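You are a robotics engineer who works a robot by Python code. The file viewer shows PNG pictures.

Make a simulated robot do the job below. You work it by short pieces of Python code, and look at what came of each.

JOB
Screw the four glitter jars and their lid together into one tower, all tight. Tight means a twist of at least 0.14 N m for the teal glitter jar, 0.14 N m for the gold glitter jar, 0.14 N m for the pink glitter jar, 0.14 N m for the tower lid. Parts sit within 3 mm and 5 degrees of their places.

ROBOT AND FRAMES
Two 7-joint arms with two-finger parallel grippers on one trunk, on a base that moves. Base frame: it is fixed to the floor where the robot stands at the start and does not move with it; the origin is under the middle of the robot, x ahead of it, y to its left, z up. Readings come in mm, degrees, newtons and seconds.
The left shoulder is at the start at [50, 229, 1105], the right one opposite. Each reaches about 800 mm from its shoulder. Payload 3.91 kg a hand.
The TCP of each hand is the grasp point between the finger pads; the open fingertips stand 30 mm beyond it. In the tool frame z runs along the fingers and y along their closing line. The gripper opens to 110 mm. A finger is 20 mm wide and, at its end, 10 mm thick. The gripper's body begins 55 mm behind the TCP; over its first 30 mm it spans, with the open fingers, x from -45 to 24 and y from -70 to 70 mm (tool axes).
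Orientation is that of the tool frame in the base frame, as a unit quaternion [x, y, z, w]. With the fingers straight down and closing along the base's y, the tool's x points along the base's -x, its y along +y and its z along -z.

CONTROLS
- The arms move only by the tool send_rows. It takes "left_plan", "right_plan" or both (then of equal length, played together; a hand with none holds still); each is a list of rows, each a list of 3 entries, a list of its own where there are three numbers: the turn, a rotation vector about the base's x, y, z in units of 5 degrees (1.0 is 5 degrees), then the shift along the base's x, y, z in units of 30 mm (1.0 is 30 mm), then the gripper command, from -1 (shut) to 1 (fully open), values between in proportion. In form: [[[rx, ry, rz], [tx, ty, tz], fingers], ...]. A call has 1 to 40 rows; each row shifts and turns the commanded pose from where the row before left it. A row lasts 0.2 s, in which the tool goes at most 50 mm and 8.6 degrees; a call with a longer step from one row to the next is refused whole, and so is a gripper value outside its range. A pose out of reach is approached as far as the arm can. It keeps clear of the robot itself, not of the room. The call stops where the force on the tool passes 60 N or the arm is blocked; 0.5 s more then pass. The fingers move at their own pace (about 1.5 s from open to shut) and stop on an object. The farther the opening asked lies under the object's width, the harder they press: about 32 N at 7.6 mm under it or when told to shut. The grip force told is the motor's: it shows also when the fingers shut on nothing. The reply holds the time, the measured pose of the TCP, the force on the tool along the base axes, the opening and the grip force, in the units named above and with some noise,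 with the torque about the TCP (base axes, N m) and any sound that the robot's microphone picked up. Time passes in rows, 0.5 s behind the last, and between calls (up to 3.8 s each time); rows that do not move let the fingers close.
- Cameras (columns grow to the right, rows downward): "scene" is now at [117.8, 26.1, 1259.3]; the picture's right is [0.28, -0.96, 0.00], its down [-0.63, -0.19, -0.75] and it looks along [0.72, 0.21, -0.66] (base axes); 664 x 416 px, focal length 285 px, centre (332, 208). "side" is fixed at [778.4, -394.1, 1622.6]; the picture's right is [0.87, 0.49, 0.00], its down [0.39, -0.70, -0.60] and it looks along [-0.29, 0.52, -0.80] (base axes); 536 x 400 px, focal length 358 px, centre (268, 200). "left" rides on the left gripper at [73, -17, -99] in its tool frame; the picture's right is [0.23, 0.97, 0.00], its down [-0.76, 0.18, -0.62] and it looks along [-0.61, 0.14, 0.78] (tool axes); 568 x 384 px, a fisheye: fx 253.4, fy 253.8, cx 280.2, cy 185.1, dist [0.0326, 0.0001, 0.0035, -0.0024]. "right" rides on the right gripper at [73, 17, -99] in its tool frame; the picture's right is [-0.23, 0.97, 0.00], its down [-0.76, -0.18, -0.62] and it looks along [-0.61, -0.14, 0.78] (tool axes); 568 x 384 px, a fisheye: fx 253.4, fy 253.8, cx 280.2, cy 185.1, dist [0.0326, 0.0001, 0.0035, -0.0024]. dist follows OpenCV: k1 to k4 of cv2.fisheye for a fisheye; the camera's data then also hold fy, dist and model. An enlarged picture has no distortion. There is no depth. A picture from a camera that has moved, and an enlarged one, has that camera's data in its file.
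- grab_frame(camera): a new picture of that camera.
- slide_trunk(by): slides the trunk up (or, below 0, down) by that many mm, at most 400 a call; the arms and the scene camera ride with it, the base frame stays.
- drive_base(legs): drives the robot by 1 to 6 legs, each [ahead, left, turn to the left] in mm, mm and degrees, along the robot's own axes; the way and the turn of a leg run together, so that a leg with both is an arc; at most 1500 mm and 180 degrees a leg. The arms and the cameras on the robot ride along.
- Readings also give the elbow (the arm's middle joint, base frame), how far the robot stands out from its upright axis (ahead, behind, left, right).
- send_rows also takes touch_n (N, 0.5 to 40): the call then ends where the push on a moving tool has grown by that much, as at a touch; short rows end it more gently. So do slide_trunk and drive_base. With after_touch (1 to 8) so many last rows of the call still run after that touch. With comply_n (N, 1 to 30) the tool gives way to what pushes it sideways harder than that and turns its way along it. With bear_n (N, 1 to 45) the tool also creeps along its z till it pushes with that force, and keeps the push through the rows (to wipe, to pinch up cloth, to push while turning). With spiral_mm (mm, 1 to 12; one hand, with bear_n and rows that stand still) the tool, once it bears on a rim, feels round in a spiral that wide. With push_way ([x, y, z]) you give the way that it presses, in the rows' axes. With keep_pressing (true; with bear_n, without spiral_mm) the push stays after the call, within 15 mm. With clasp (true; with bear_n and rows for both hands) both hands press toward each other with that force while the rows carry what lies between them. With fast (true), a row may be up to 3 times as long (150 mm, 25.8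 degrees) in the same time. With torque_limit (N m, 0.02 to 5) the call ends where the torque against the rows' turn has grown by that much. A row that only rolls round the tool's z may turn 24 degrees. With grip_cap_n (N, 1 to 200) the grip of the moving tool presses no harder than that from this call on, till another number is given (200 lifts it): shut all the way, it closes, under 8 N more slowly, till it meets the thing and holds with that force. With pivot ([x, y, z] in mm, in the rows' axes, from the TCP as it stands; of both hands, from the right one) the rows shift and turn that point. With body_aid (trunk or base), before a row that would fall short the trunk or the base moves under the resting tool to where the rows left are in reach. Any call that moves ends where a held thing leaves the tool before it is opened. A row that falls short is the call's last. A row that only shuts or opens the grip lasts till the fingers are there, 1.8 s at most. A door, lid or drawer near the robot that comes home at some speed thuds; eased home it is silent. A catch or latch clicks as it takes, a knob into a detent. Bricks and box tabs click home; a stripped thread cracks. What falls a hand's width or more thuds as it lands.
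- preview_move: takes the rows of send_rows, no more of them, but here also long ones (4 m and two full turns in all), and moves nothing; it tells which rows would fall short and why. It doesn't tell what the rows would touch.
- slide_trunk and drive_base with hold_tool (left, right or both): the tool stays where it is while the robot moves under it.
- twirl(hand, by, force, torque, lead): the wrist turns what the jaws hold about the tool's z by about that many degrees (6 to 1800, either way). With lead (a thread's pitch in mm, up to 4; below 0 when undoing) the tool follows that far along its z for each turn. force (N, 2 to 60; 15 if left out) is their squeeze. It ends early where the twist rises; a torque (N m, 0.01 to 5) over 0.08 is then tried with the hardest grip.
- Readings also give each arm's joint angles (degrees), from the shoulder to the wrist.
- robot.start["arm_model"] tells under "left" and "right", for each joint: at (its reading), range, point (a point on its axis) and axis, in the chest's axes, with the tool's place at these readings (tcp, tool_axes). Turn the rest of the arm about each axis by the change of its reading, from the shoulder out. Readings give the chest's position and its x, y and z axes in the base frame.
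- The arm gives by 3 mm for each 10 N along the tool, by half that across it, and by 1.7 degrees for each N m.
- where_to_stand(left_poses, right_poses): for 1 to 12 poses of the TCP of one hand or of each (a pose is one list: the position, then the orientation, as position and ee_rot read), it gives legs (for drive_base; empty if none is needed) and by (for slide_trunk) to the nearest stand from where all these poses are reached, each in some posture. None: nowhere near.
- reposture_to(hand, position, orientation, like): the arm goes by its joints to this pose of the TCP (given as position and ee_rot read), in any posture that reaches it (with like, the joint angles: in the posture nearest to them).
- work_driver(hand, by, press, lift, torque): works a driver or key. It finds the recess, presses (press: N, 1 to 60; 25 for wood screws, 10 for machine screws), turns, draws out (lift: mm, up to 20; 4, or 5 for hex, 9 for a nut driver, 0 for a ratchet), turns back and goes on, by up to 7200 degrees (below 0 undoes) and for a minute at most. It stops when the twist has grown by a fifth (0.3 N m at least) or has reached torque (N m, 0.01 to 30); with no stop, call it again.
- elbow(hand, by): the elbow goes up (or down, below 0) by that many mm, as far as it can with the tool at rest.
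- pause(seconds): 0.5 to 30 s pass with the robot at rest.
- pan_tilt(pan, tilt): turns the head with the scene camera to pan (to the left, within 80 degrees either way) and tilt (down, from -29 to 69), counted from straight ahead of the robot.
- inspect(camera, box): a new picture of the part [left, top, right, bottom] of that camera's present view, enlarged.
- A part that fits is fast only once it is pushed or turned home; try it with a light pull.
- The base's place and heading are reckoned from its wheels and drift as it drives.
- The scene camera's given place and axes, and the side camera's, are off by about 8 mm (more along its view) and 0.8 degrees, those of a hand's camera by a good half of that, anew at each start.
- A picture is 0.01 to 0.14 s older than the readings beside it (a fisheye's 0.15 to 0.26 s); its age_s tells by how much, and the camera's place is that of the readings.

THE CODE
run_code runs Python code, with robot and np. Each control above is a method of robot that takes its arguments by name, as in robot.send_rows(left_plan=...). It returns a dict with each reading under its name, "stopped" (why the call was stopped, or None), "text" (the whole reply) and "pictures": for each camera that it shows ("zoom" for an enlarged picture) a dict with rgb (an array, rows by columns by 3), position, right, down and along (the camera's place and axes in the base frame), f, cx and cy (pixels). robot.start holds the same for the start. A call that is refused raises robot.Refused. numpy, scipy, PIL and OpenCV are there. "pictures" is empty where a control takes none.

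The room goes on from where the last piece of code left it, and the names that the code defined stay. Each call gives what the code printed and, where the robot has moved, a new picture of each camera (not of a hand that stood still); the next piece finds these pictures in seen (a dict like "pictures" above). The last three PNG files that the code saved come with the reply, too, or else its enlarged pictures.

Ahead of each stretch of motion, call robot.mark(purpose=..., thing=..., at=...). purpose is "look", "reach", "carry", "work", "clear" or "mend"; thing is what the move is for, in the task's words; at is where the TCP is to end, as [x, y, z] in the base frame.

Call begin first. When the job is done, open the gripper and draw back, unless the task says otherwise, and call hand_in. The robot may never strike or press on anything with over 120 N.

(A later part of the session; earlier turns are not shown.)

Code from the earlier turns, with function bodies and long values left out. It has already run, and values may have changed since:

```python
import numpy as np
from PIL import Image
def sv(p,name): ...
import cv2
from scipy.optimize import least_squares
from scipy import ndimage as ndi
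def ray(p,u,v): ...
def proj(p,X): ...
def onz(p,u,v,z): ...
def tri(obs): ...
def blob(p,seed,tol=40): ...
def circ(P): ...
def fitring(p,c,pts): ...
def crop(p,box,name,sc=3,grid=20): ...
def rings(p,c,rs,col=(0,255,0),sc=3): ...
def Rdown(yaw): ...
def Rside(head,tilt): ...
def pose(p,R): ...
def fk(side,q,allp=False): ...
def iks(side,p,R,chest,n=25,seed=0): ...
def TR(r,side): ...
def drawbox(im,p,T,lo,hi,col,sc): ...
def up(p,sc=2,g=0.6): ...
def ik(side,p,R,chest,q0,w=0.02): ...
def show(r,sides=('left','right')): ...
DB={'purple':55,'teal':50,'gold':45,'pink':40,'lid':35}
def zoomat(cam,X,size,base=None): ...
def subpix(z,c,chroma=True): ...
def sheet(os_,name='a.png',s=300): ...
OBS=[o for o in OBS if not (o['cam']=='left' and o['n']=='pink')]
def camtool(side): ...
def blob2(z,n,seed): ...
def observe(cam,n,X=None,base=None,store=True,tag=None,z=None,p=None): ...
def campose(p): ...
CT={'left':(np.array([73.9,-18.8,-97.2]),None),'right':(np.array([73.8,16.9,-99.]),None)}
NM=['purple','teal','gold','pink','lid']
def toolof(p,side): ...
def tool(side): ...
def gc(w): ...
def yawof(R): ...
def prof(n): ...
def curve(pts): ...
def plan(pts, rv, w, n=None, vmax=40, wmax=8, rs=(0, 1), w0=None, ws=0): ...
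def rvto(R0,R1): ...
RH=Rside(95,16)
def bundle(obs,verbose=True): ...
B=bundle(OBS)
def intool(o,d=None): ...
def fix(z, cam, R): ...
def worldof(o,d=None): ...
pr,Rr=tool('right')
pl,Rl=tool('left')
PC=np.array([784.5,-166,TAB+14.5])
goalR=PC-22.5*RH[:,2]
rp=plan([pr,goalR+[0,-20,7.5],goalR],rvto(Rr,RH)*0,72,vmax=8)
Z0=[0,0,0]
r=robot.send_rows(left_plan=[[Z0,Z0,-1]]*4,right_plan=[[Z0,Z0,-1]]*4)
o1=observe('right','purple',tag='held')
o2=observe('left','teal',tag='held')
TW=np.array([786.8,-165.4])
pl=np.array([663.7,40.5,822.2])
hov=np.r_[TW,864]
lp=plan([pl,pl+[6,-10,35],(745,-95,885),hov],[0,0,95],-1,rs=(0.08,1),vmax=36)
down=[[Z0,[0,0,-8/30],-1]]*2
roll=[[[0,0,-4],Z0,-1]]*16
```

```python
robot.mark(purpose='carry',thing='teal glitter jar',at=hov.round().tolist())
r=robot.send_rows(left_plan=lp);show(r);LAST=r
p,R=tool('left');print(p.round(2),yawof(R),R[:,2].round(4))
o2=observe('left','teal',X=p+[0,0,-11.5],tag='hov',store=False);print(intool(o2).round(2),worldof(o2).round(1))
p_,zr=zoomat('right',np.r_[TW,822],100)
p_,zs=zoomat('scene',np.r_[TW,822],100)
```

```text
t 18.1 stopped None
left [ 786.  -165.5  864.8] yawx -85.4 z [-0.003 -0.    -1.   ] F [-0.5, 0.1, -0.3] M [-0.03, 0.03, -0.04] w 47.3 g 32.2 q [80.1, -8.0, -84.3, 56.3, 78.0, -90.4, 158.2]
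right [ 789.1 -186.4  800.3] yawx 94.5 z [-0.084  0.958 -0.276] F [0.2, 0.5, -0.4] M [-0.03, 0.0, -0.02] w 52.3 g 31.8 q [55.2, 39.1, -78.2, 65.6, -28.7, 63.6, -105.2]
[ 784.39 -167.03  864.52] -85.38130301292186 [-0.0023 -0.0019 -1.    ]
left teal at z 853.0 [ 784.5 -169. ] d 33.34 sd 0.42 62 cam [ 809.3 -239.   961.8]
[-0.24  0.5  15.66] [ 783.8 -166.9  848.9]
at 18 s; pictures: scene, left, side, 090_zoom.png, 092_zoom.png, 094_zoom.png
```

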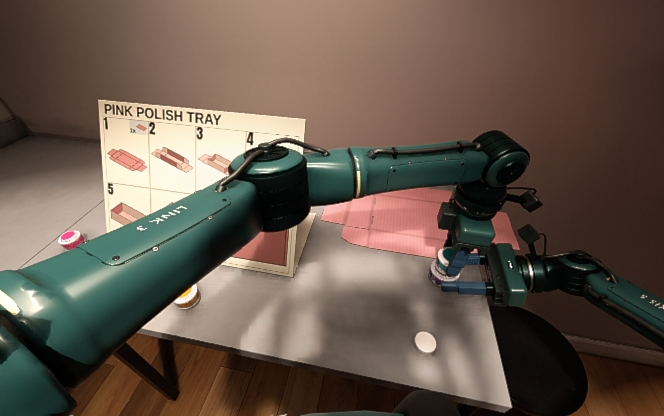

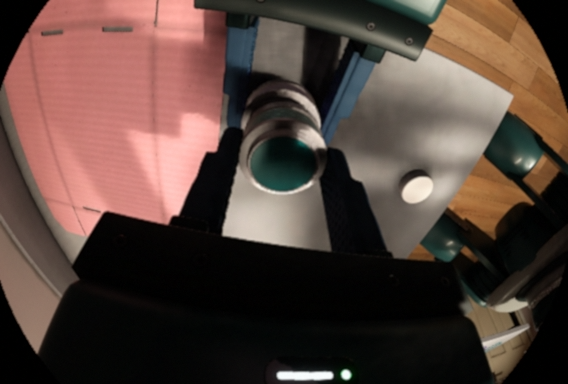

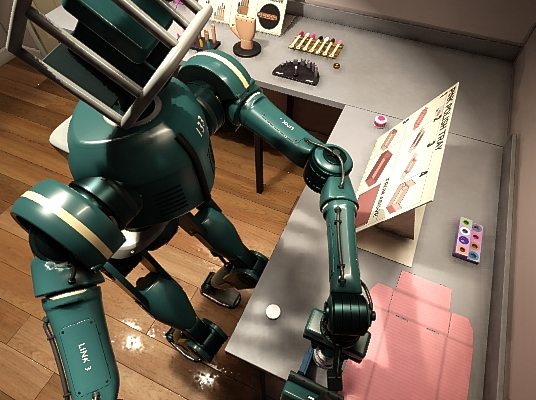

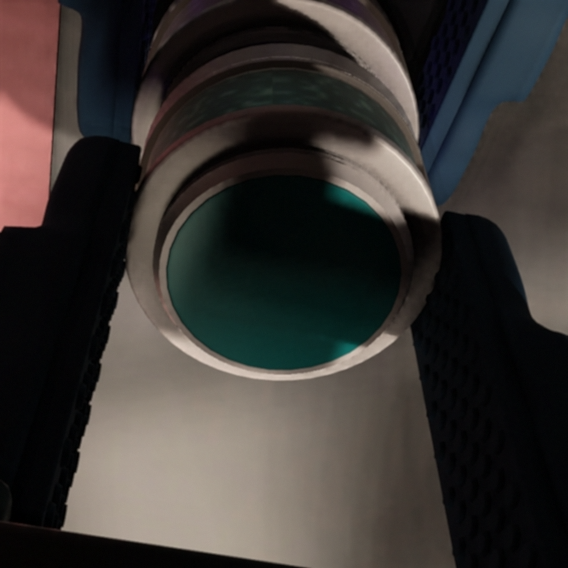

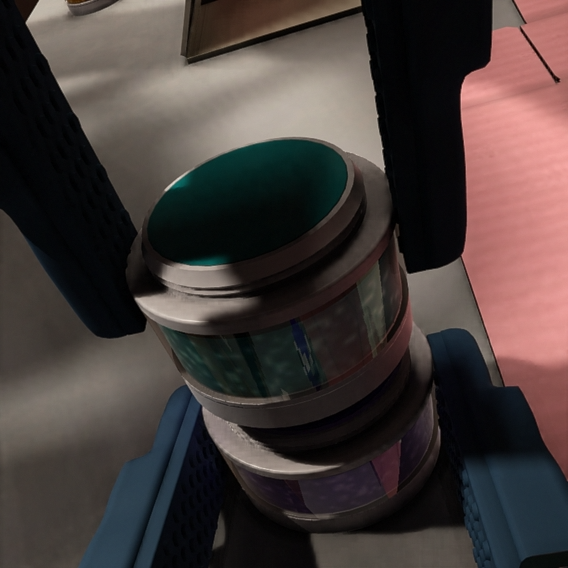

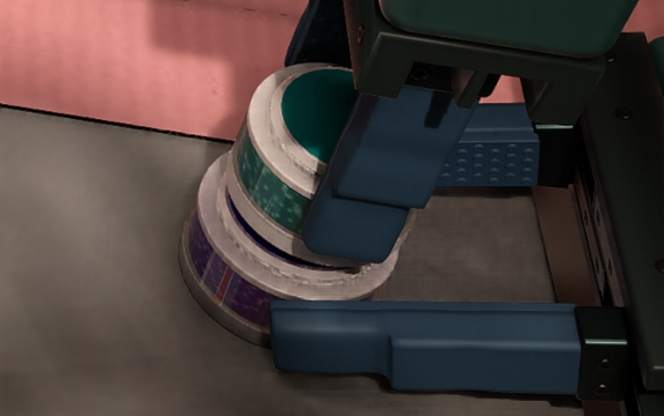

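```python
FE={'purple':(2,1),'teal':(1,0),'gold':(0,2),'pink':(0,1)}
def feat(z,n):
    im=cv2.GaussianBlur(np.asarray(z['rgb']).astype(np.float32),(0,0),1.0)
    if n=='lid': return np.log(im.mean(-1)+6)
    a,b=FE[n];return (im[...,a]-im[...,b])/(im[...,a]+im[...,b]+12)
def refine(z,n,X,d,srch=(22,8,5),arc=None):
    F=feat(z,n);X=np.array(X,float);t=np.linspace(0,2*np.pi,90,endpoint=False)
    for w in srch:
        E=proj(z,X+np.c_[np.cos(t),np.sin(t),0*t]*d/2);T=np.roll(E,-1,0)-np.roll(E,1,0);N=np.c_[T[:,1],-T[:,0]];N/=np.linalg.norm(N,axis=1)[:,None]
        N*=np.sign(((E-E.mean(0))*N).sum(1))[:,None]
        s=np.arange(-w,w+.01,.25);c=[];st=[]
        for P,nn in zip(E,N):
            Q=P+s[:,None]*nn
            if Q.min()<1 or Q[:,0].max()>F.shape[1]-2 or Q[:,1].max()>F.shape[0]-2: continue
            g=-np.gradient(ndi.map_coordinates(F,[Q[:,1],Q[:,0]],order=1));i=np.argmax(g)
            ww=np.clip(g-.5*g[i],0,None)*(np.abs(s-s[i])<3)
            if ww.sum()>0: c.append(P+nn*(ww@s)/ww.sum());st.append(g[i])
        c=np.array(c);st=np.array(st);c=c[st>0.25*np.median(st)];w_=ray(z,c[:,0],c[:,1])
        def f(X):
            Q=z['position']+w_*((X[2]-z['position'][2])/w_[:,2])[:,None];return np.linalg.norm(Q[:,:2]-X[:2],axis=1)-d/2
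        s_=least_squares(f,X,loss='cauchy',f_scale=0.15 if w<10 else 0.4);X=s_.x
    keep=np.abs(s_.fun)<0.3
    return X,c[keep],np.std(s_.fun[keep])
def meas(cam,n,X,size=None,d=None):
    p,z=zoomat(cam,np.array(X,float),size or DB[n]*1.6);R=campose(p)[1];zf=fix(z,cam,R);d=d or B['dd'][NM.index(n)]
    Xw,c,sd_=refine(zf,n,X,d);o=dict(cam=cam,n=n,z=z,zf=zf,c=c,R=R,tag='m',X=Xw)
    if cam in CT:
        tp,tR=toolof(p,cam);o['tool']=tR.T@(Xw-tp);o['tp']=tp;o['tR']=tR
    print(cam,n,'world',Xw.round(2),'tool',o.get('tool',np.zeros(3)).round(2),'n',len(c),'sd %.2f'%sd_)
    return o
oa=meas('right','teal',np.r_[TW,853]);ob=meas('left','teal',np.r_[784.5,-167,853])
Xp,c,sd_=refine(fix(o1['z'],'right',o1['R']),'purple',worldof(o1),B['dd'][0])
pp=dict(position=o1['z']['position'],right=o1['R'][:,0],down=o1['R'][:,1],along=o1['R'][:,2]);tp,tR=toolof(pp,'right');PT=tR.T@(Xp-tp);print('purple in right tool',PT.round(2),sd_)
RHm=Rside(94.6,16.0)
print('teal minus purple',(RHm@(oa['tool']-PT)).round(2))
sheet([oa,ob],s=400)
```

```text
right teal world [ 786.71 -166.79  850.68] tool [52.79 -1.02  6.91] n 90 sd 0.13
left teal world [ 784.37 -167.51  849.82] tool [ 0.45  0.02 14.71] n 90 sd 0.06
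purple in right tool [15.76  0.03 18.08] 0.03094525639347933
teal minus purple [-1.01 -0.61 38.67]
at 18 s; pictures: a.png
```

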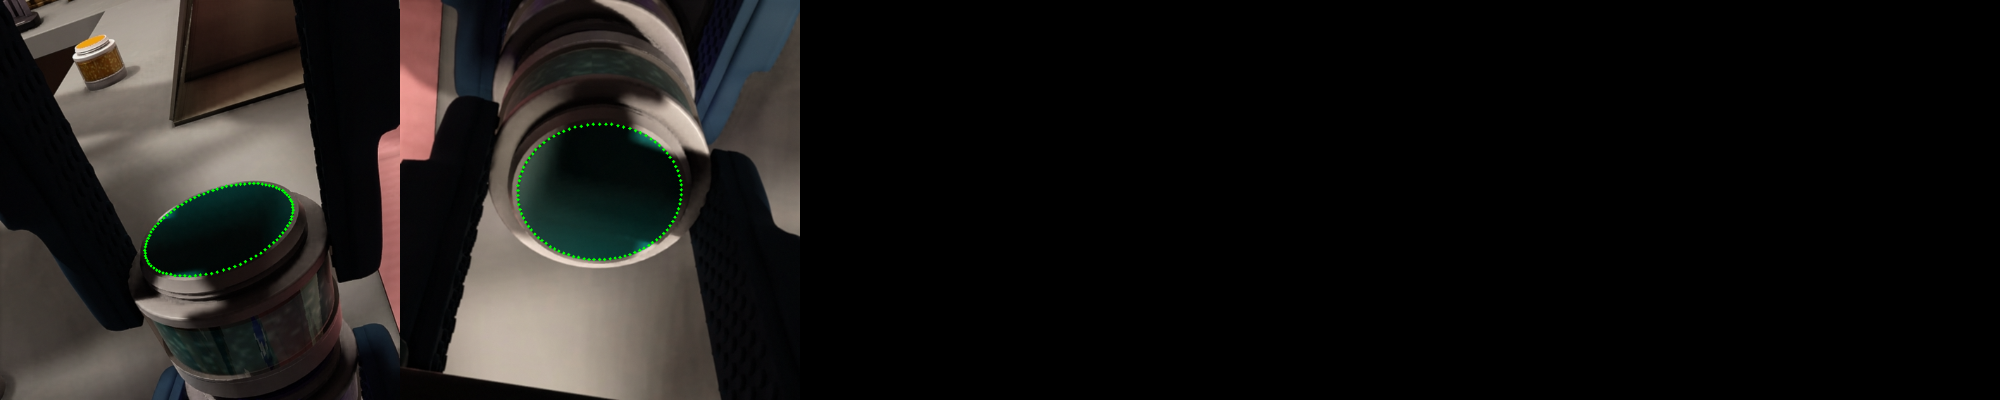

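```python
def remeas(o,X):
    zf=fix(o['z'],o['cam'],o['R']);Xw,c,sd_=refine(zf,o['n'],X,B['dd'][NM.index(o['n'])])
    pp=dict(position=o['z']['position'],right=o['R'][:,0],down=o['R'][:,1],along=o['R'][:,2]);tp,tR=toolof(pp,o['cam'])
    print(o['cam'],o['n'],Xw.round(2),(tR.T@(Xw-tp)).round(2),len(c),round(sd_,2));return dict(o,zf=zf,c=c,X=Xw,tp=tp,tR=tR)
def tilt(o,d=None):
    z=o['zf'];w=ray(z,o['c'][:,0],o['c'][:,1]);d=d or B['dd'][NM.index(o['n'])]
    def f(x):
        n=np.r_[np.tan(np.radians(x[3:5])),1];n/=np.linalg.norm(n)
        Q=z['position']+w*(((x[:3]-z['position'])@n)/(w@n))[:,None];return np.linalg.norm(Q-x[:3],axis=1)-d/2
    s=least_squares(f,np.r_[o['X'],0,0]);print('  with tilt',s.x.round(2),'sd',np.std(s.fun).round(3),'tool',(o['tR'].T@(s.x[:3]-o['tp'])).round(2));return s.x
for o in [o for o in OBS if o['cam']=='left' and o['n']=='teal'][-3:]: tilt(remeas(o,worldof(o)))
tilt(ob);tilt(oa);tilt(remeas(o1,worldof(o1)))
a=OBS[-1]
ia=up(a['z'],2,0.5)
pz=robot.inspect(camera='left',box=[215,95,355,235])['pictures']['zoom']
Image.fromarray(np.hstack([up(a['z'],1,0.5),up(ob['z'],1,0.5)])).save('a.png')
Image.fromarray(up(zr,2,0.55)).save('b.png')
```

```text
left teal [662.83  41.02 809.68] [ 1.08  0.48 12.62] 90 0.03
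  with tilt [6.6275e+02 4.1010e+01 8.0981e+02 1.5000e-01 2.3000e-01] sd 0.028 tool [ 1.16  0.47 12.48]
left teal [663.34  42.   810.64] [ 0.13  1.   11.65] 90 0.04
  with tilt [6.6325e+02 4.1980e+01 8.1079e+02 1.9000e-01 1.8000e-01] sd 0.03 tool [ 0.23  0.98 11.5 ]
left teal [663.44  41.25 810.85] [ 0.48  0.03 11.52] 90 0.04
  with tilt [6.6335e+02 4.1230e+01 8.1100e+02 2.0000e-01 1.4000e-01] sd 0.031 tool [ 0.57  0.02 11.37]
  with tilt [ 7.8440e+02 -1.6770e+02  8.5012e+02 -7.0000e-01  2.4000e-01] sd 0.032 tool [ 0.64  0.   14.4 ]
  with tilt [ 7.8670e+02 -1.6699e+02  8.5079e+02 -5.6000e-01 -1.0000e-02] sd 0.047 tool [52.84 -1.05  6.7 ]
right purple [ 787.5  -165.86  811.93] [15.76  0.03 18.08] 90 0.03
  with tilt [ 7.8748e+02 -1.6577e+02  8.1183e+02  3.0000e-02 -1.1000e-01] sd 0.027 tool [15.7   0.02 18.19]
at 18 s; pictures: a.png, b.png
```

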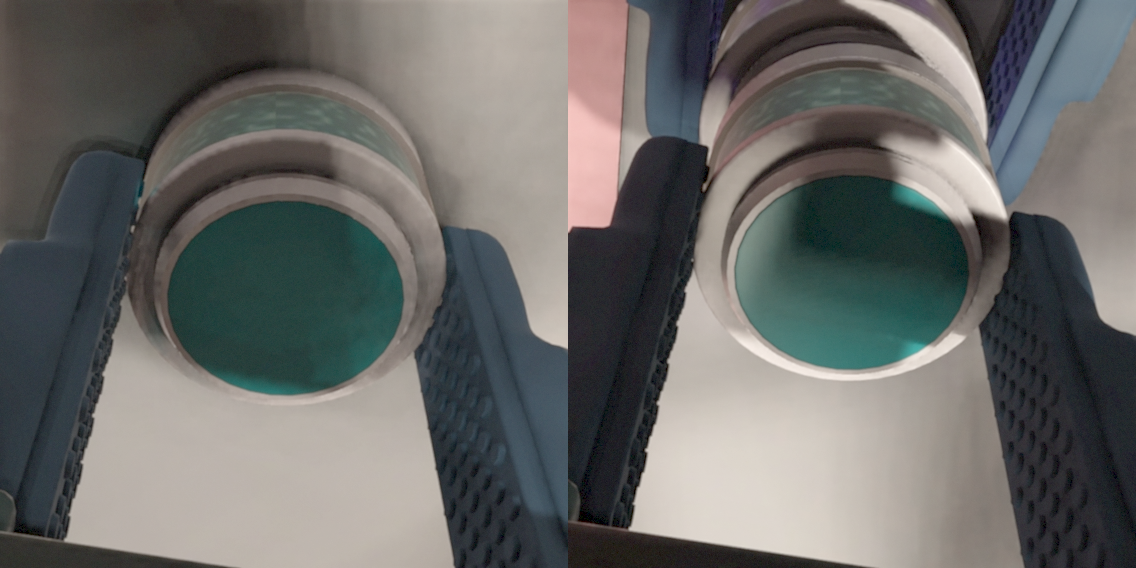

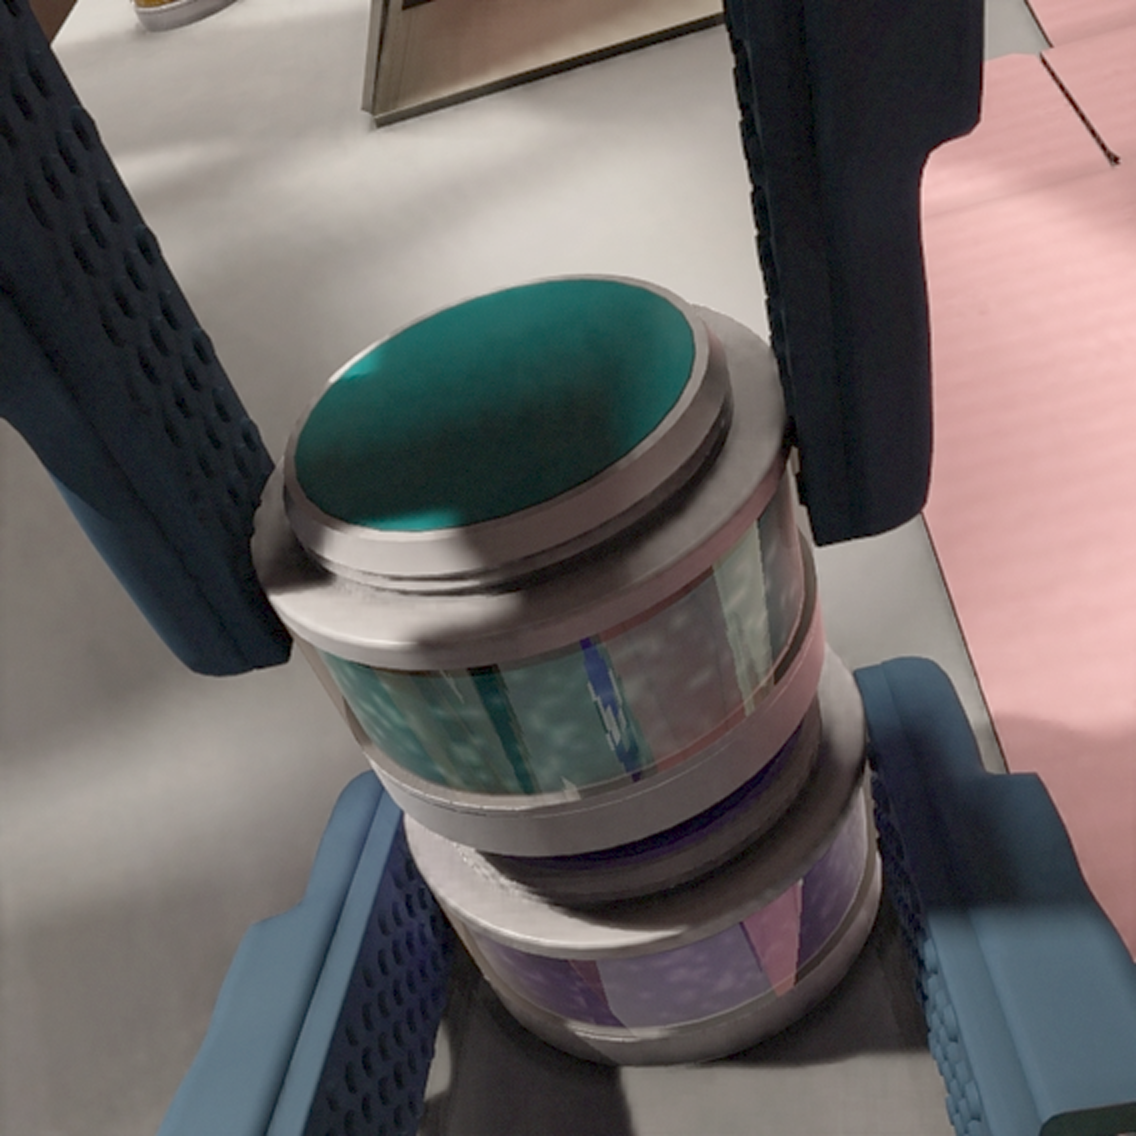

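```python
def row(d=Z0,rv=Z0,g=-1): return [[float(a)/5 for a in rv],[float(a)/30 for a in d],float(g)]
robot.mark(purpose='carry',thing='teal glitter jar',at=[787,-165,853])
lp=[row([0.8,0.7,-3])]+[row([0,0,-3])]+[row([0,0,-1.2])]*8
r=robot.send_rows(left_plan=lp,touch_n=4);show(r);LAST=r
oa=meas('right','teal',np.r_[TW,841]);tilt(oa);print('teal minus purple',(RHm@(oa['tool']-PT)).round(2))
ob=meas('left','teal',np.array(r['left_position'])-[0,0,14]);tilt(ob)
p_,zr=zoomat('right',np.r_[TW,815],90);Image.fromarray(up(zr,2,0.55)).save('b.png')
```

```text
t 20.1 stopped stopped in row 8 (left hand): the force on the tool changed by as much as was asked; the commanded pose now lies on the row's line, as far along as the tool got
left [ 787.  -164.6  855.3] yawx -85.4 z [-0.004 -0.002 -1.   ] F [-0.1, -0.2, 0.6] M [0.0, 0.07, -0.03] w 47.3 g 31.8 q [79.2, -7.8, -84.5, 56.3, 77.5, -89.8, 157.9]
right [ 789.  -186.4  800.3] yawx 94.7 z [-0.081  0.958 -0.276] F [0.5, -0.4, 0.6] M [-0.01, -0.08, -0.05] w 52.3 g 31.6 q [55.2, 39.1, -78.2, 65.6, -28.7, 63.5, -105.3]
right teal world [ 787.51 -165.91  841.58] tool [44.27 -0.05 10.19] n 90 sd 0.05
  with tilt [ 7.8752e+02 -1.6600e+02  8.4163e+02 -1.4000e-01  3.0000e-02] sd 0.042 tool [ 4.430e+01 -4.000e-02  1.009e+01]
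teal minus purple [-0.11  0.27 29.58]
left teal world [ 785.28 -164.53  841.  ] tool [ 0.47 -0.06 14.81] n 90 sd 0.05
  with tilt [ 7.8532e+02 -1.6469e+02  8.4126e+02 -4.2000e-01  2.7000e-01] sd 0.034 tool [ 0.63 -0.09 14.56]
at 20 s; pictures: scene, left, side, b.png
```

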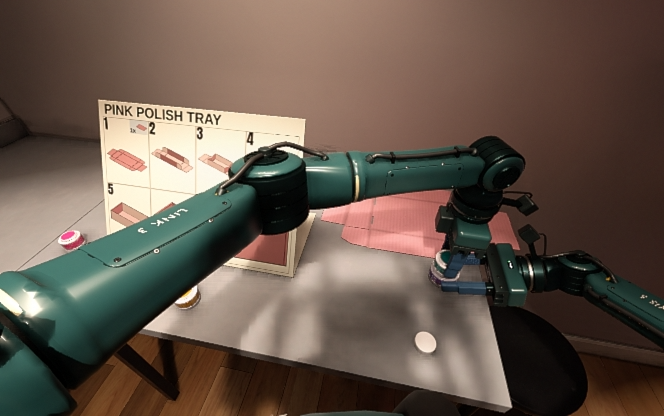

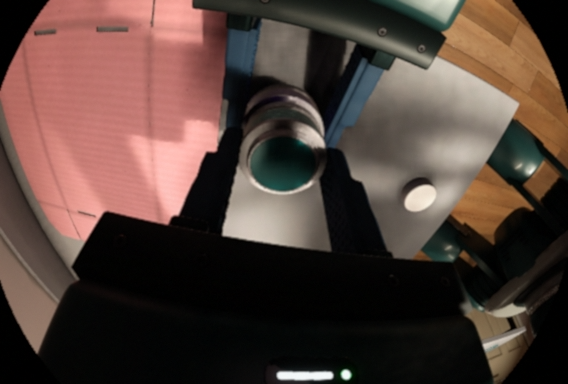

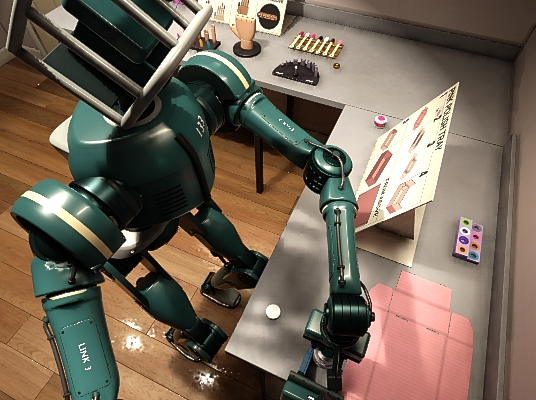

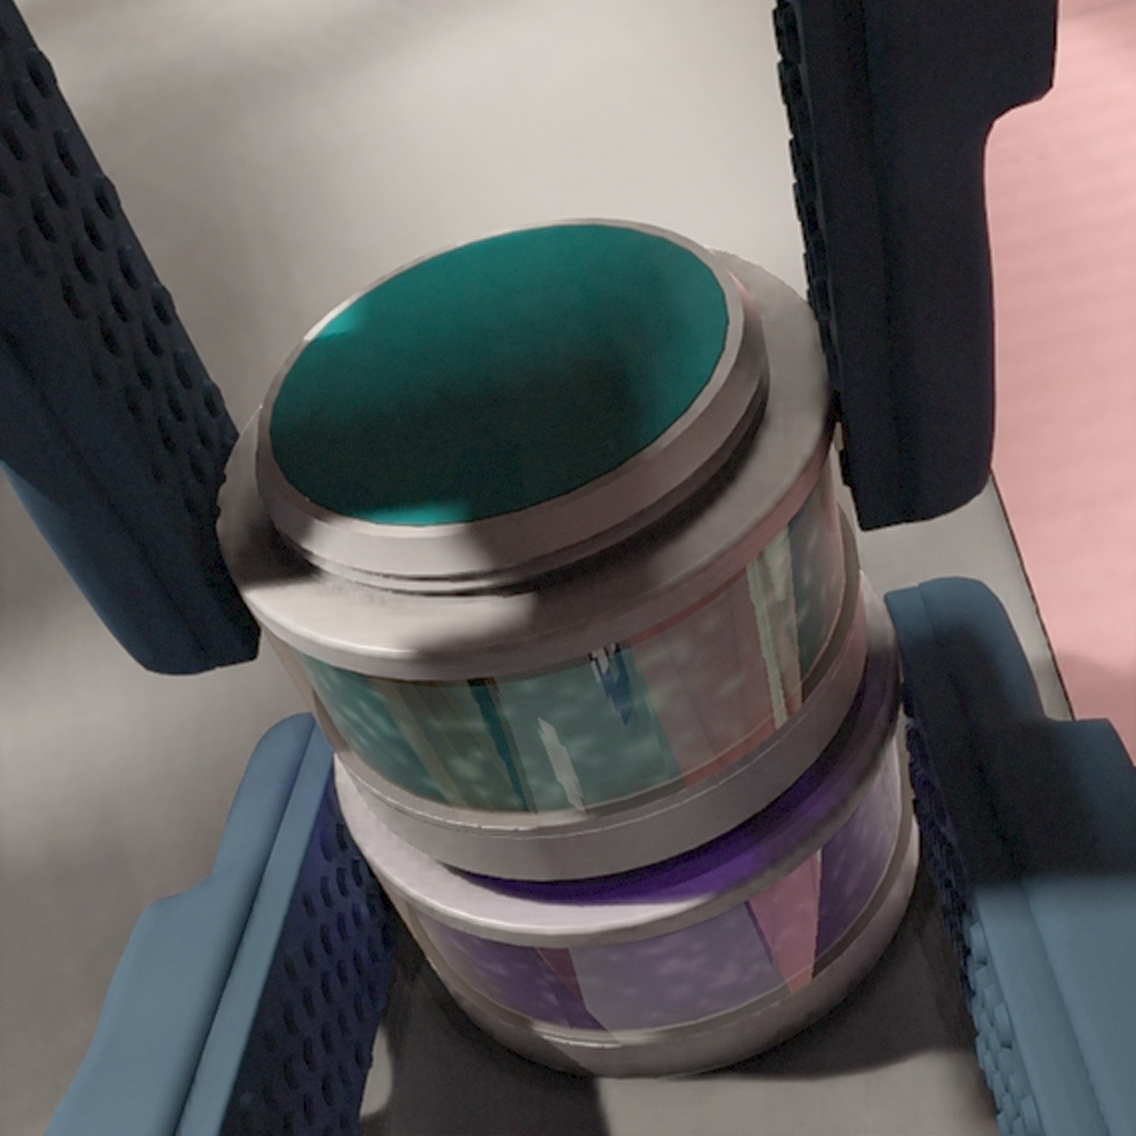

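```python
def rollrows(total,step=18,g=-1):
    n=int(np.ceil(abs(total)/step))+1
    v=np.ones(n);v[0]=v[-1]=0.5;v=v/v.sum()*total
    return [row(Z0,[0,0,a],g) for a in v]
robot.mark(purpose='work',thing='teal glitter jar',at=[787,-165,851])
try:
    r=robot.send_rows(left_plan=rollrows(-200),bear_n=5,torque_limit=0.1,pivot=[0.05,-0.6,0])
except robot.Refused as e:
    print('refused',e);r=robot.send_rows(left_plan=rollrows(-200),bear_n=5,torque_limit=0.1)
print(r['text']);LAST=r
ob=meas('left','teal',np.array(r['left_position'])-[0,0,14]);tilt(ob)
oa=meas('right','teal',np.r_[TW,ob['X'][2]+0.5]);tilt(oa);print('teal minus purple',(RHm@(oa['tool']-PT)).round(2))
p_,zr=zoomat('right',np.r_[TW,815],90);Image.fromarray(up(zr,2,0.55)).save('b.png')
```

```text
time: 23.3
left_position: [785.7, -166.1, 854.4]
left_ee_rot: [0.794, 0.608, 0.002, 0.004]
left_ft_force: [1.8, 0.8, 2.9]
left_moment: [0.01, -0.04, 0.01]
left_width: 47.3
left_gripper_force: 32.2
left_joint angles: [80.0, -7.6, -86.4, 57.0, 78.6, -88.4, -41.0]
left_elbow: [635.6, 93.5, 1053.6]
right_position: [788.7, -186.6, 800.2]
right_ee_rot: [0.54, 0.588, 0.408, -0.443]
right_ft_force: [-2.1, -1.1, 0.1]
right_moment: [0.05, 0.0, 0.02]
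right_width: 52.3
right_gripper_force: 31.6
right_joint angles: [55.2, 39.1, -78.2, 65.6, -28.7, 63.6, -105.3]
right_elbow: [550.4, -483.2, 968.0]
left joints allow a turn about the tool's z of: [130.0, -220.0]
trunk travel left (down, up): [-327.0, 176.0]
robot x, y, heading: [285.2, -76.1, 0.4]
stands out: [565.0, 295.0, 295.0, 474.0]
chest position: [286.4, -73.8, 1106.2]
chest axes: [[1.0, 0.004, 0.0002], [-0.004, 1.0, -0.0001], [-0.0002, 0.0001, 1.0]]
head pan, tilt: [16.4, 41.0]
left teal world [ 787.74 -166.67  840.02] tool [ 0.24  0.02 15.14] n 90 sd 0.04
  with tilt [ 7.8773e+02 -1.6657e+02  8.4020e+02 -6.0000e-02 -2.7000e-01] sd 0.032 tool [ 3.400e-01 -1.000e-02  1.496e+01]
right teal world [ 785.56 -164.79  838.87] tool [ 4.29e+01 -4.00e-02  1.07e+01] n 90 sd 0.04
  with tilt [ 7.8558e+02 -1.6481e+02  8.3888e+02  1.2000e-01  5.0000e-02] sd 0.03 tool [ 4.290e+01 -3.000e-02  1.069e+01]
teal minus purple [-0.11  0.38 28.12]
at 23 s; pictures: scene, left, side, b.png
```

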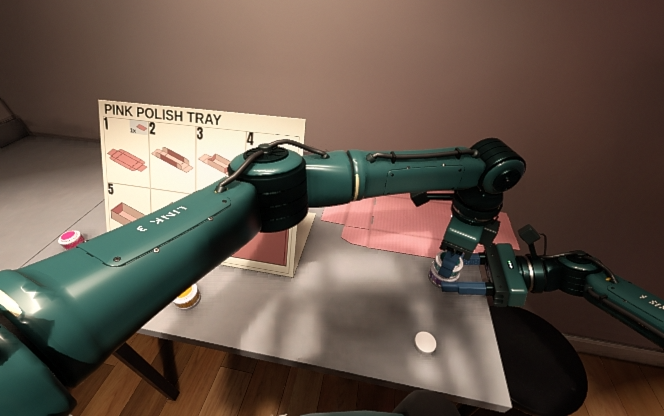

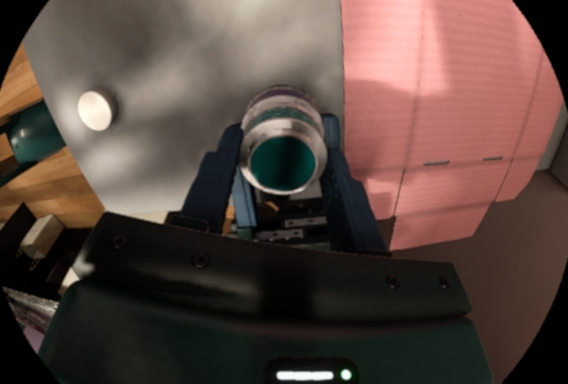

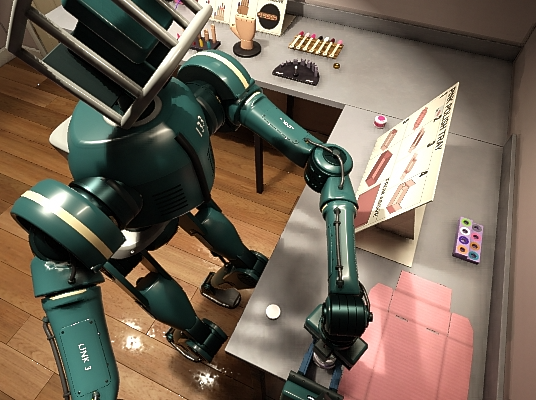

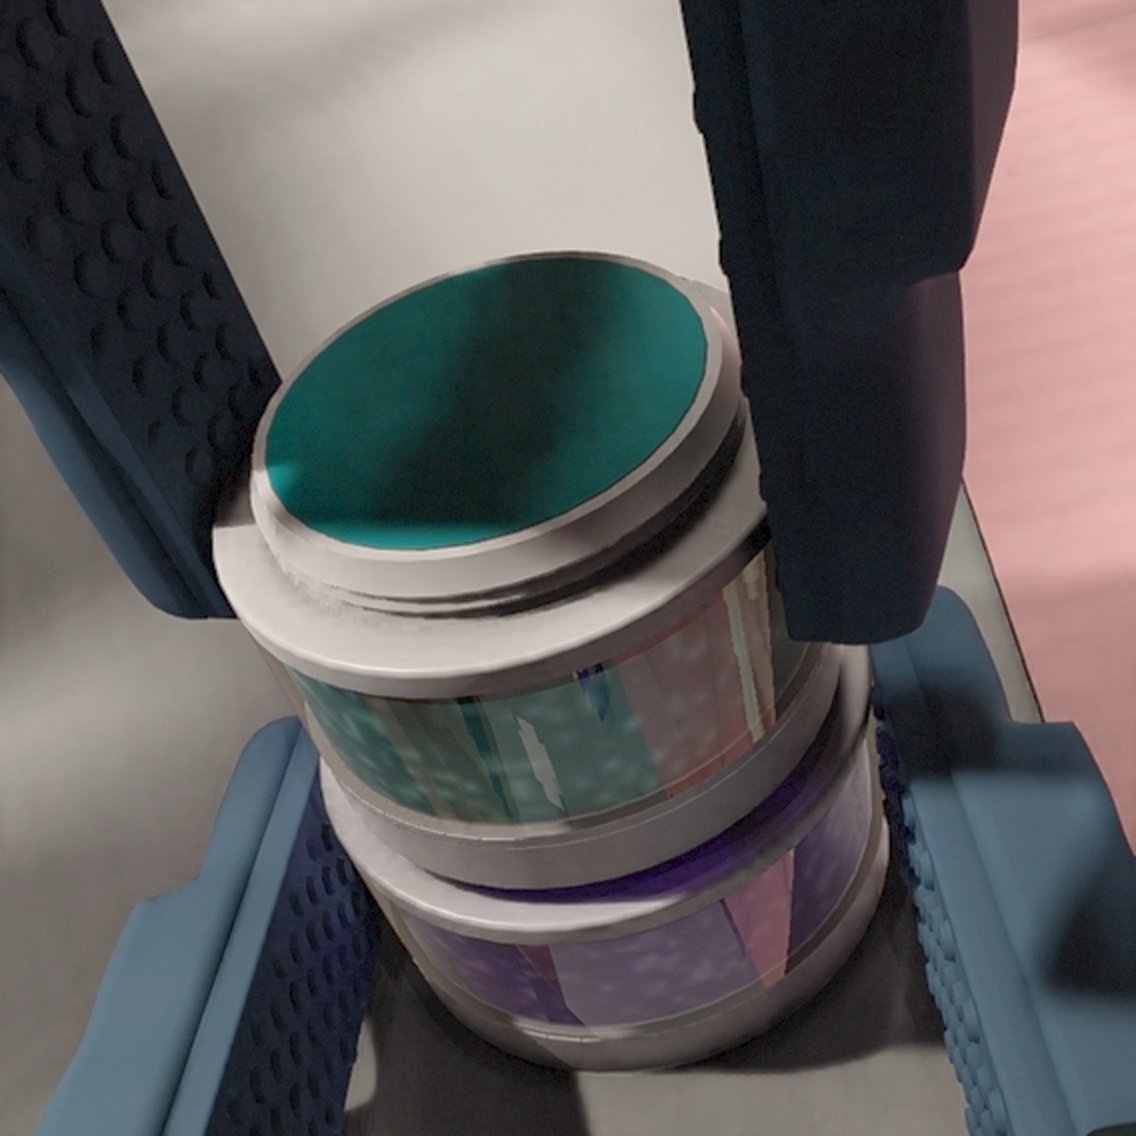

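```python
def st(r,n,below,zguess):
    show(r);
    ex=[l for l in r['text'].split('\n') if not any(l.startswith(k) for k in ('time','left_','right_','trunk','robot x','stands','chest','head'))]
    print(ex)
    ob=meas('left',n,np.r_[TW,zguess]);tilt(ob)
    oa=meas('right',n,np.r_[TW,zguess]);tilt(oa);print(n,'minus purple',(RHm@(oa['tool']-PT)).round(2))
    return oa,ob
r=robot.send_rows(left_plan=rollrows(-120,15),bear_n=5,torque_limit=0.1,pivot=[0.1,0.3,0]);LAST=r
oa,ob=st(r,'teal','purple',838.5)
```

```text
t 25.5 stopped None
left [ 786.9 -165.2  854.1] yawx -45.0 z [-0.004 -0.005 -1.   ] F [0.7, 1.4, 4.5] M [-0.05, 0.05, 0.03] w 47.3 g 31.6 q [80.4, -7.6, -87.1, 56.4, 80.0, -88.0, -161.3]
right [ 789.  -186.6  800.2] yawx 94.6 z [-0.079  0.958 -0.275] F [-0.3, -0.9, 1.0] M [0.09, -0.03, -0.01] w 52.3 g 31.8 q [55.2, 39.1, -78.2, 65.6, -28.7, 63.5, -105.3]
["left joints allow a turn about the tool's z of: [10.0, -340.0]"]
left teal world [ 784.7  -167.8   838.67] tool [ 0.66 -0.05 14.41] n 90 sd 0.05
  with tilt [ 7.8477e+02 -1.6783e+02  8.3880e+02 -1.0000e-02  3.4000e-01] sd 0.042 tool [ 0.74 -0.08 14.27]
right teal world [ 785.93 -165.08  838.14] tool [ 4.217e+01 -4.000e-02  1.065e+01] n 86 sd 0.05
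  with tilt [ 7.8587e+02 -1.6490e+02  8.3801e+02 -0.0000e+00 -1.5000e-01] sd 0.047 tool [42.1  -0.08 10.86]
teal minus purple [-0.08  0.14 27.43]
at 25 s; pictures: scene, left, side, 119_zoom.png, 121_zoom.png
```

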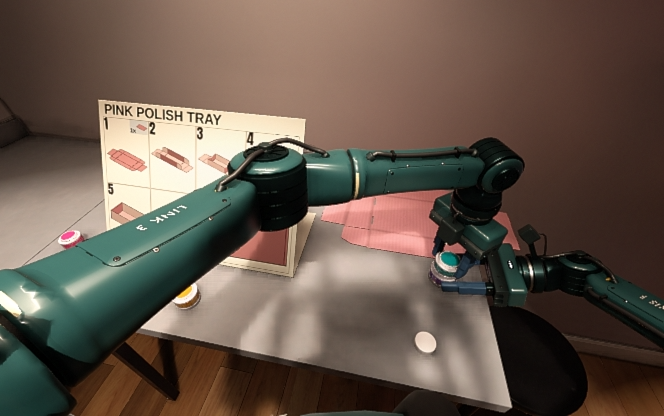

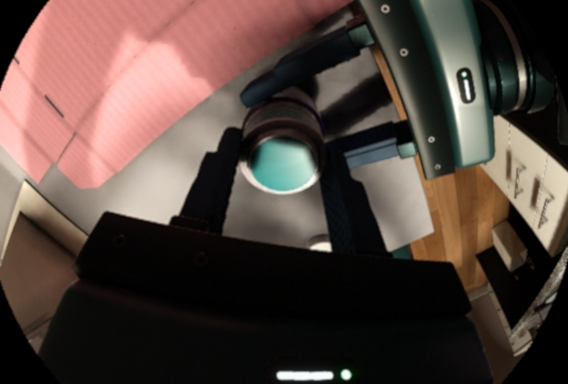

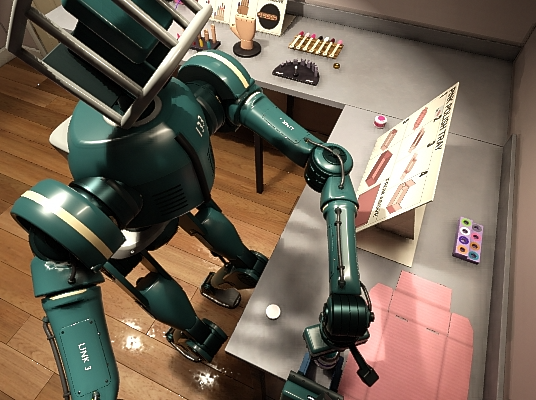

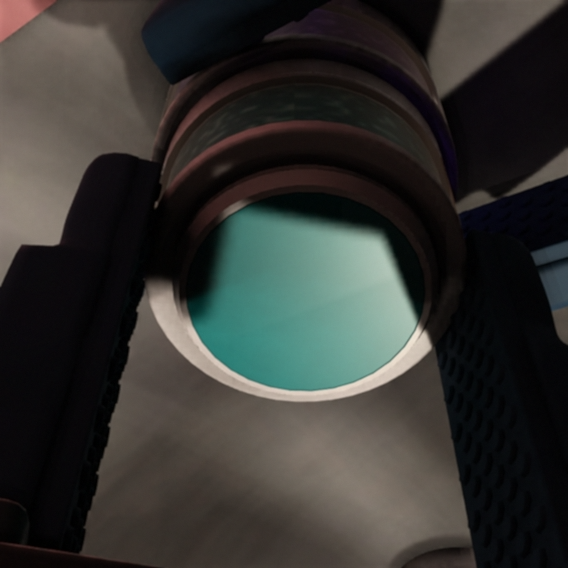

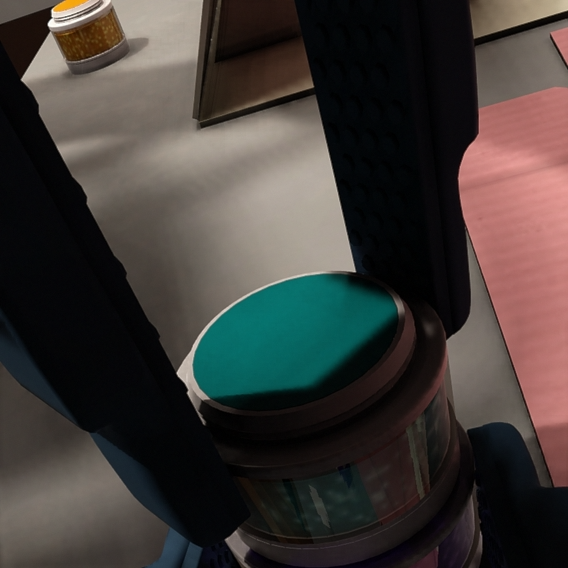

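```python
def rewind(total,wopen,dz=-1.5,dxy=(0,0)):
    g=gc(wopen);rows=[row(g=g)]
    n=int(np.ceil(total/23.5))+1;v=np.ones(n);v[0]=v[-1]=0.5;v=v/v.sum()*total
    rows+=[row(Z0,[0,0,a],g) for a in v]
    rows+=[row([dxy[0],dxy[1],dz],g=g),row(g=-1)]
    return rows
robot.mark(purpose='work',thing='teal glitter jar',at=[787,-165,851])
r=robot.send_rows(left_plan=rewind(320,59,dz=-1.0),grip_cap_n=14);LAST=r
oa,ob=st(r,'teal','purple',838.5)
```

```text
t 30.8 stopped None
left [ 785.9 -164.3  850.8] yawx -85.1 z [ 0. -0. -1.] F [3.2, 1.0, -0.5] M [0.02, -0.04, -0.01] w 48.0 g 12.3 q [66.9, -10.9, -63.8, 56.7, 53.8, -100.5, 153.3]
right [ 788.4 -186.4  800.3] yawx 95.5 z [-0.087  0.957 -0.276] F [-2.3, -0.5, -0.2] M [0.04, -0.1, 0.06] w 52.3 g 31.7 q [55.1, 39.0, -78.2, 65.4, -28.7, 63.7, -105.6]
["left joints allow a turn about the tool's z of: [330.0, -20.0]"]
left teal world [ 783.83 -165.74  839.3 ] tool [ 0.86 -0.03 12.33] n 90 sd 0.06
  with tilt [ 7.8386e+02 -1.6589e+02  8.3954e+02 -4.6000e-01  2.2000e-01] sd 0.04 tool [ 1.01 -0.05 12.09]
right teal world [ 785.09 -164.66  838.19] tool [42.12 -0.08 10.8 ] n 90 sd 0.05
  with tilt [ 7.8509e+02 -1.6472e+02  8.3823e+02 -1.8000e-01  0.0000e+00] sd 0.042 tool [42.14 -0.08 10.73]
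teal minus purple [-0.14  0.26 27.34]
at 31 s; pictures: scene, left, side, 125_zoom.png, 127_zoom.png
```

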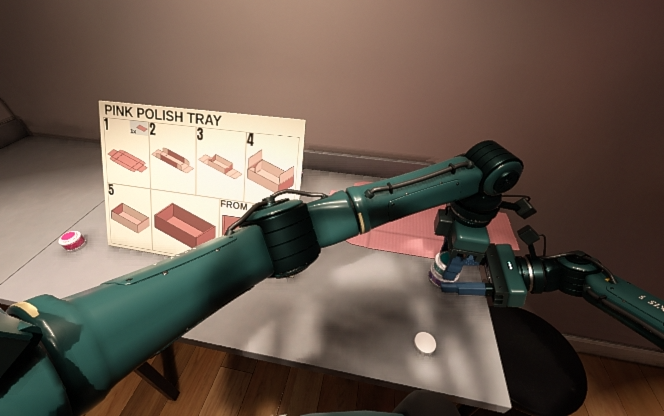

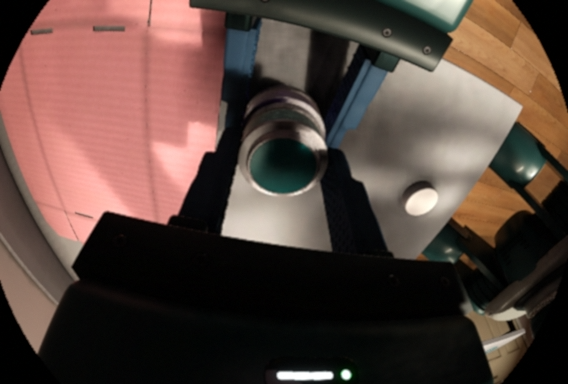

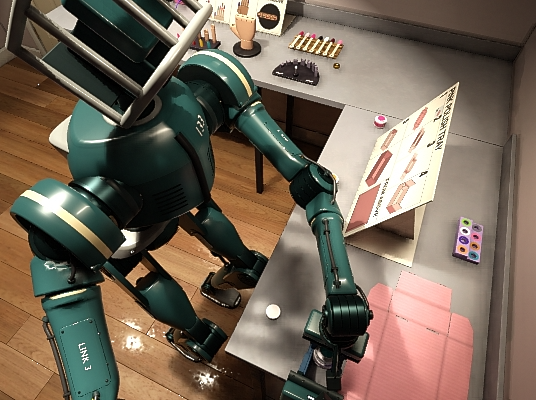

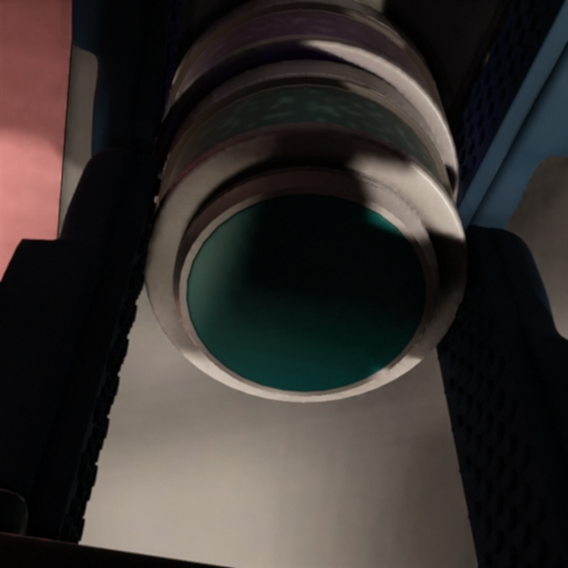

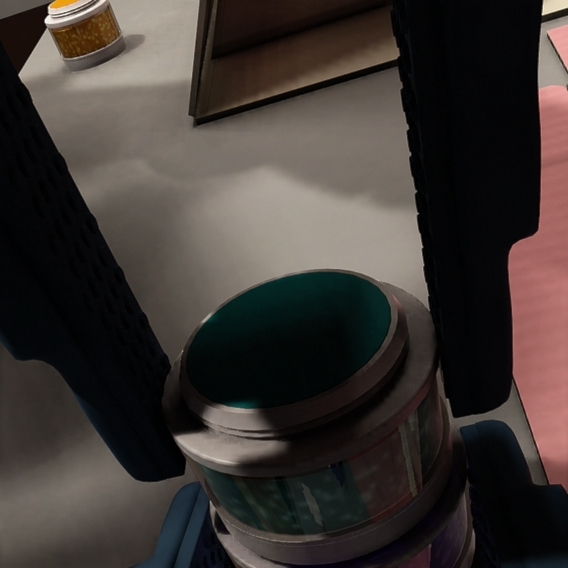

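```python
lp=rollrows(-315,14);lp[0][1]=[0.7/30,0.1/30,0]
r=robot.send_rows(left_plan=lp,bear_n=4,torque_limit=0.1,pivot=[0.08,-0.85,0]);LAST=r
oa,ob=st(r,'teal','purple',837)
```

```text
t 34.7 stopped stopped in row 17 (left hand): the torque grew by the amount asked; the commanded pose is now the measured one
left [ 786.1 -165.5  849.6] yawx 68.6 z [ 0.004 -0.002 -1.   ] F [1.0, 0.9, -0.4] M [-0.05, 0.02, -0.18] w 48.0 g 12.4 q [74.0, -8.5, -77.2, 56.6, 68.3, -93.2, -49.0]
right [ 788.7 -186.4  800.3] yawx 95.0 z [-0.085  0.956 -0.279] F [-0.2, 0.9, -0.4] M [-0.01, -0.02, 0.2] w 52.3 g 31.4 q [55.2, 38.8, -78.2, 65.1, -28.8, 64.0, -105.5]
["left joints allow a turn about the tool's z of: [120.0, -230.0]", 'stopped in row 17 (left hand): the torque grew by the amount asked; the commanded pose is now the measured one']
left teal world [ 787.74 -167.27  837.97] tool [ 0.88  0.15 12.63] n 90 sd 0.05
  with tilt [ 7.8777e+02 -1.6709e+02  8.3826e+02  7.0000e-02 -4.4000e-01] sd 0.032 tool [ 1.05  0.12 12.34]
right teal world [ 786.25 -164.88  836.45] tool [40.7  -0.05 11.33] n 82 sd 0.04
  with tilt [ 7.8626e+02 -1.6489e+02  8.3646e+02 -1.0000e-02  1.0000e-02] sd 0.035 tool [ 4.071e+01 -4.000e-02  1.130e+01]
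teal minus purple [-0.12  0.38 25.83]
at 35 s; pictures: scene, left, side, 131_zoom.png, 133_zoom.png
```

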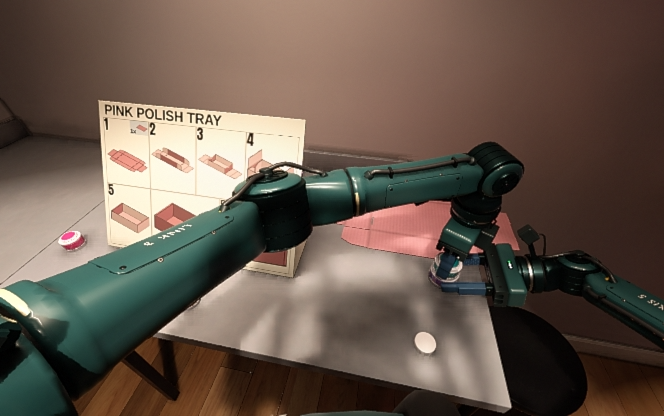

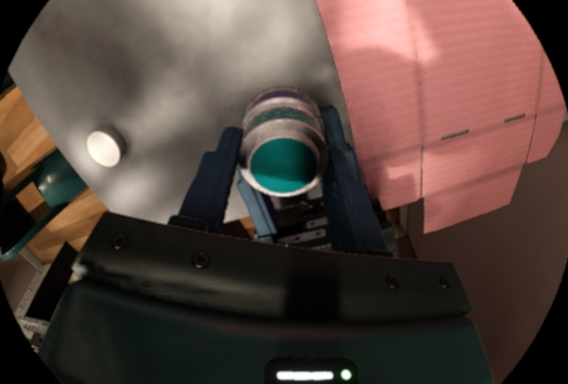

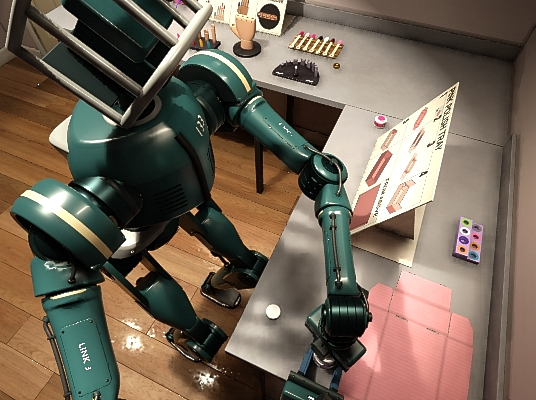

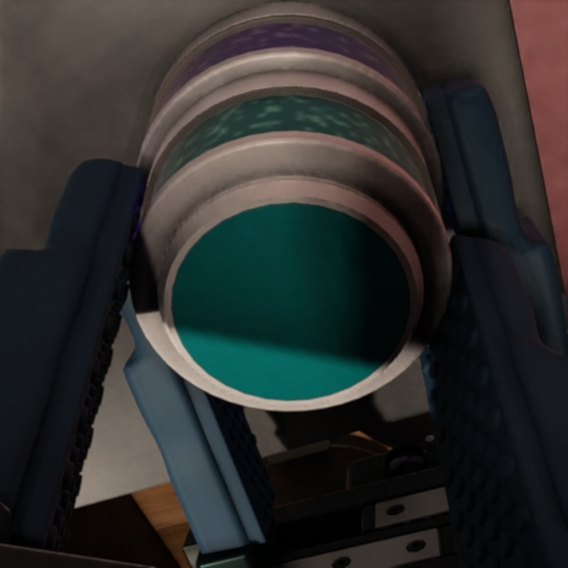

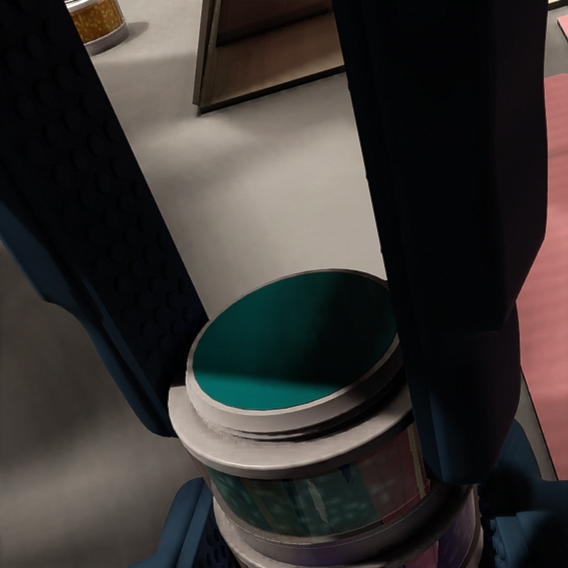

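```python
def snug(a,g=-1):
    r=robot.send_rows(left_plan=[row(Z0,[0,0,-a/2],g)]*2)
    p,R=TR(r,'left');F=np.array(r['right_ft_force']);arm=(np.r_[TW,0]-np.array([788.8,-186.4,0]))/1000
    print('yaw %.1f q7 %.1f'%(yawof(R),r['left_joint angles'][6]),'Mz left',r['left_moment'][2],'right about the axis %.3f'%(r['right_moment'][2]-np.cross(arm,F)[2]),'F',r['left_ft_force'],r['stopped'],[l for l in r['text'].split('\n') if 'sound' in l or 'heard' in l])
    return r
r=snug(4);LAST=r
```

```text
yaw 65.4 q7 -52.1 Mz left 0.21 right about the axis -0.158 F [0.4, -0.2, -0.2] None []
at 36 s; pictures: scene, left, side
```

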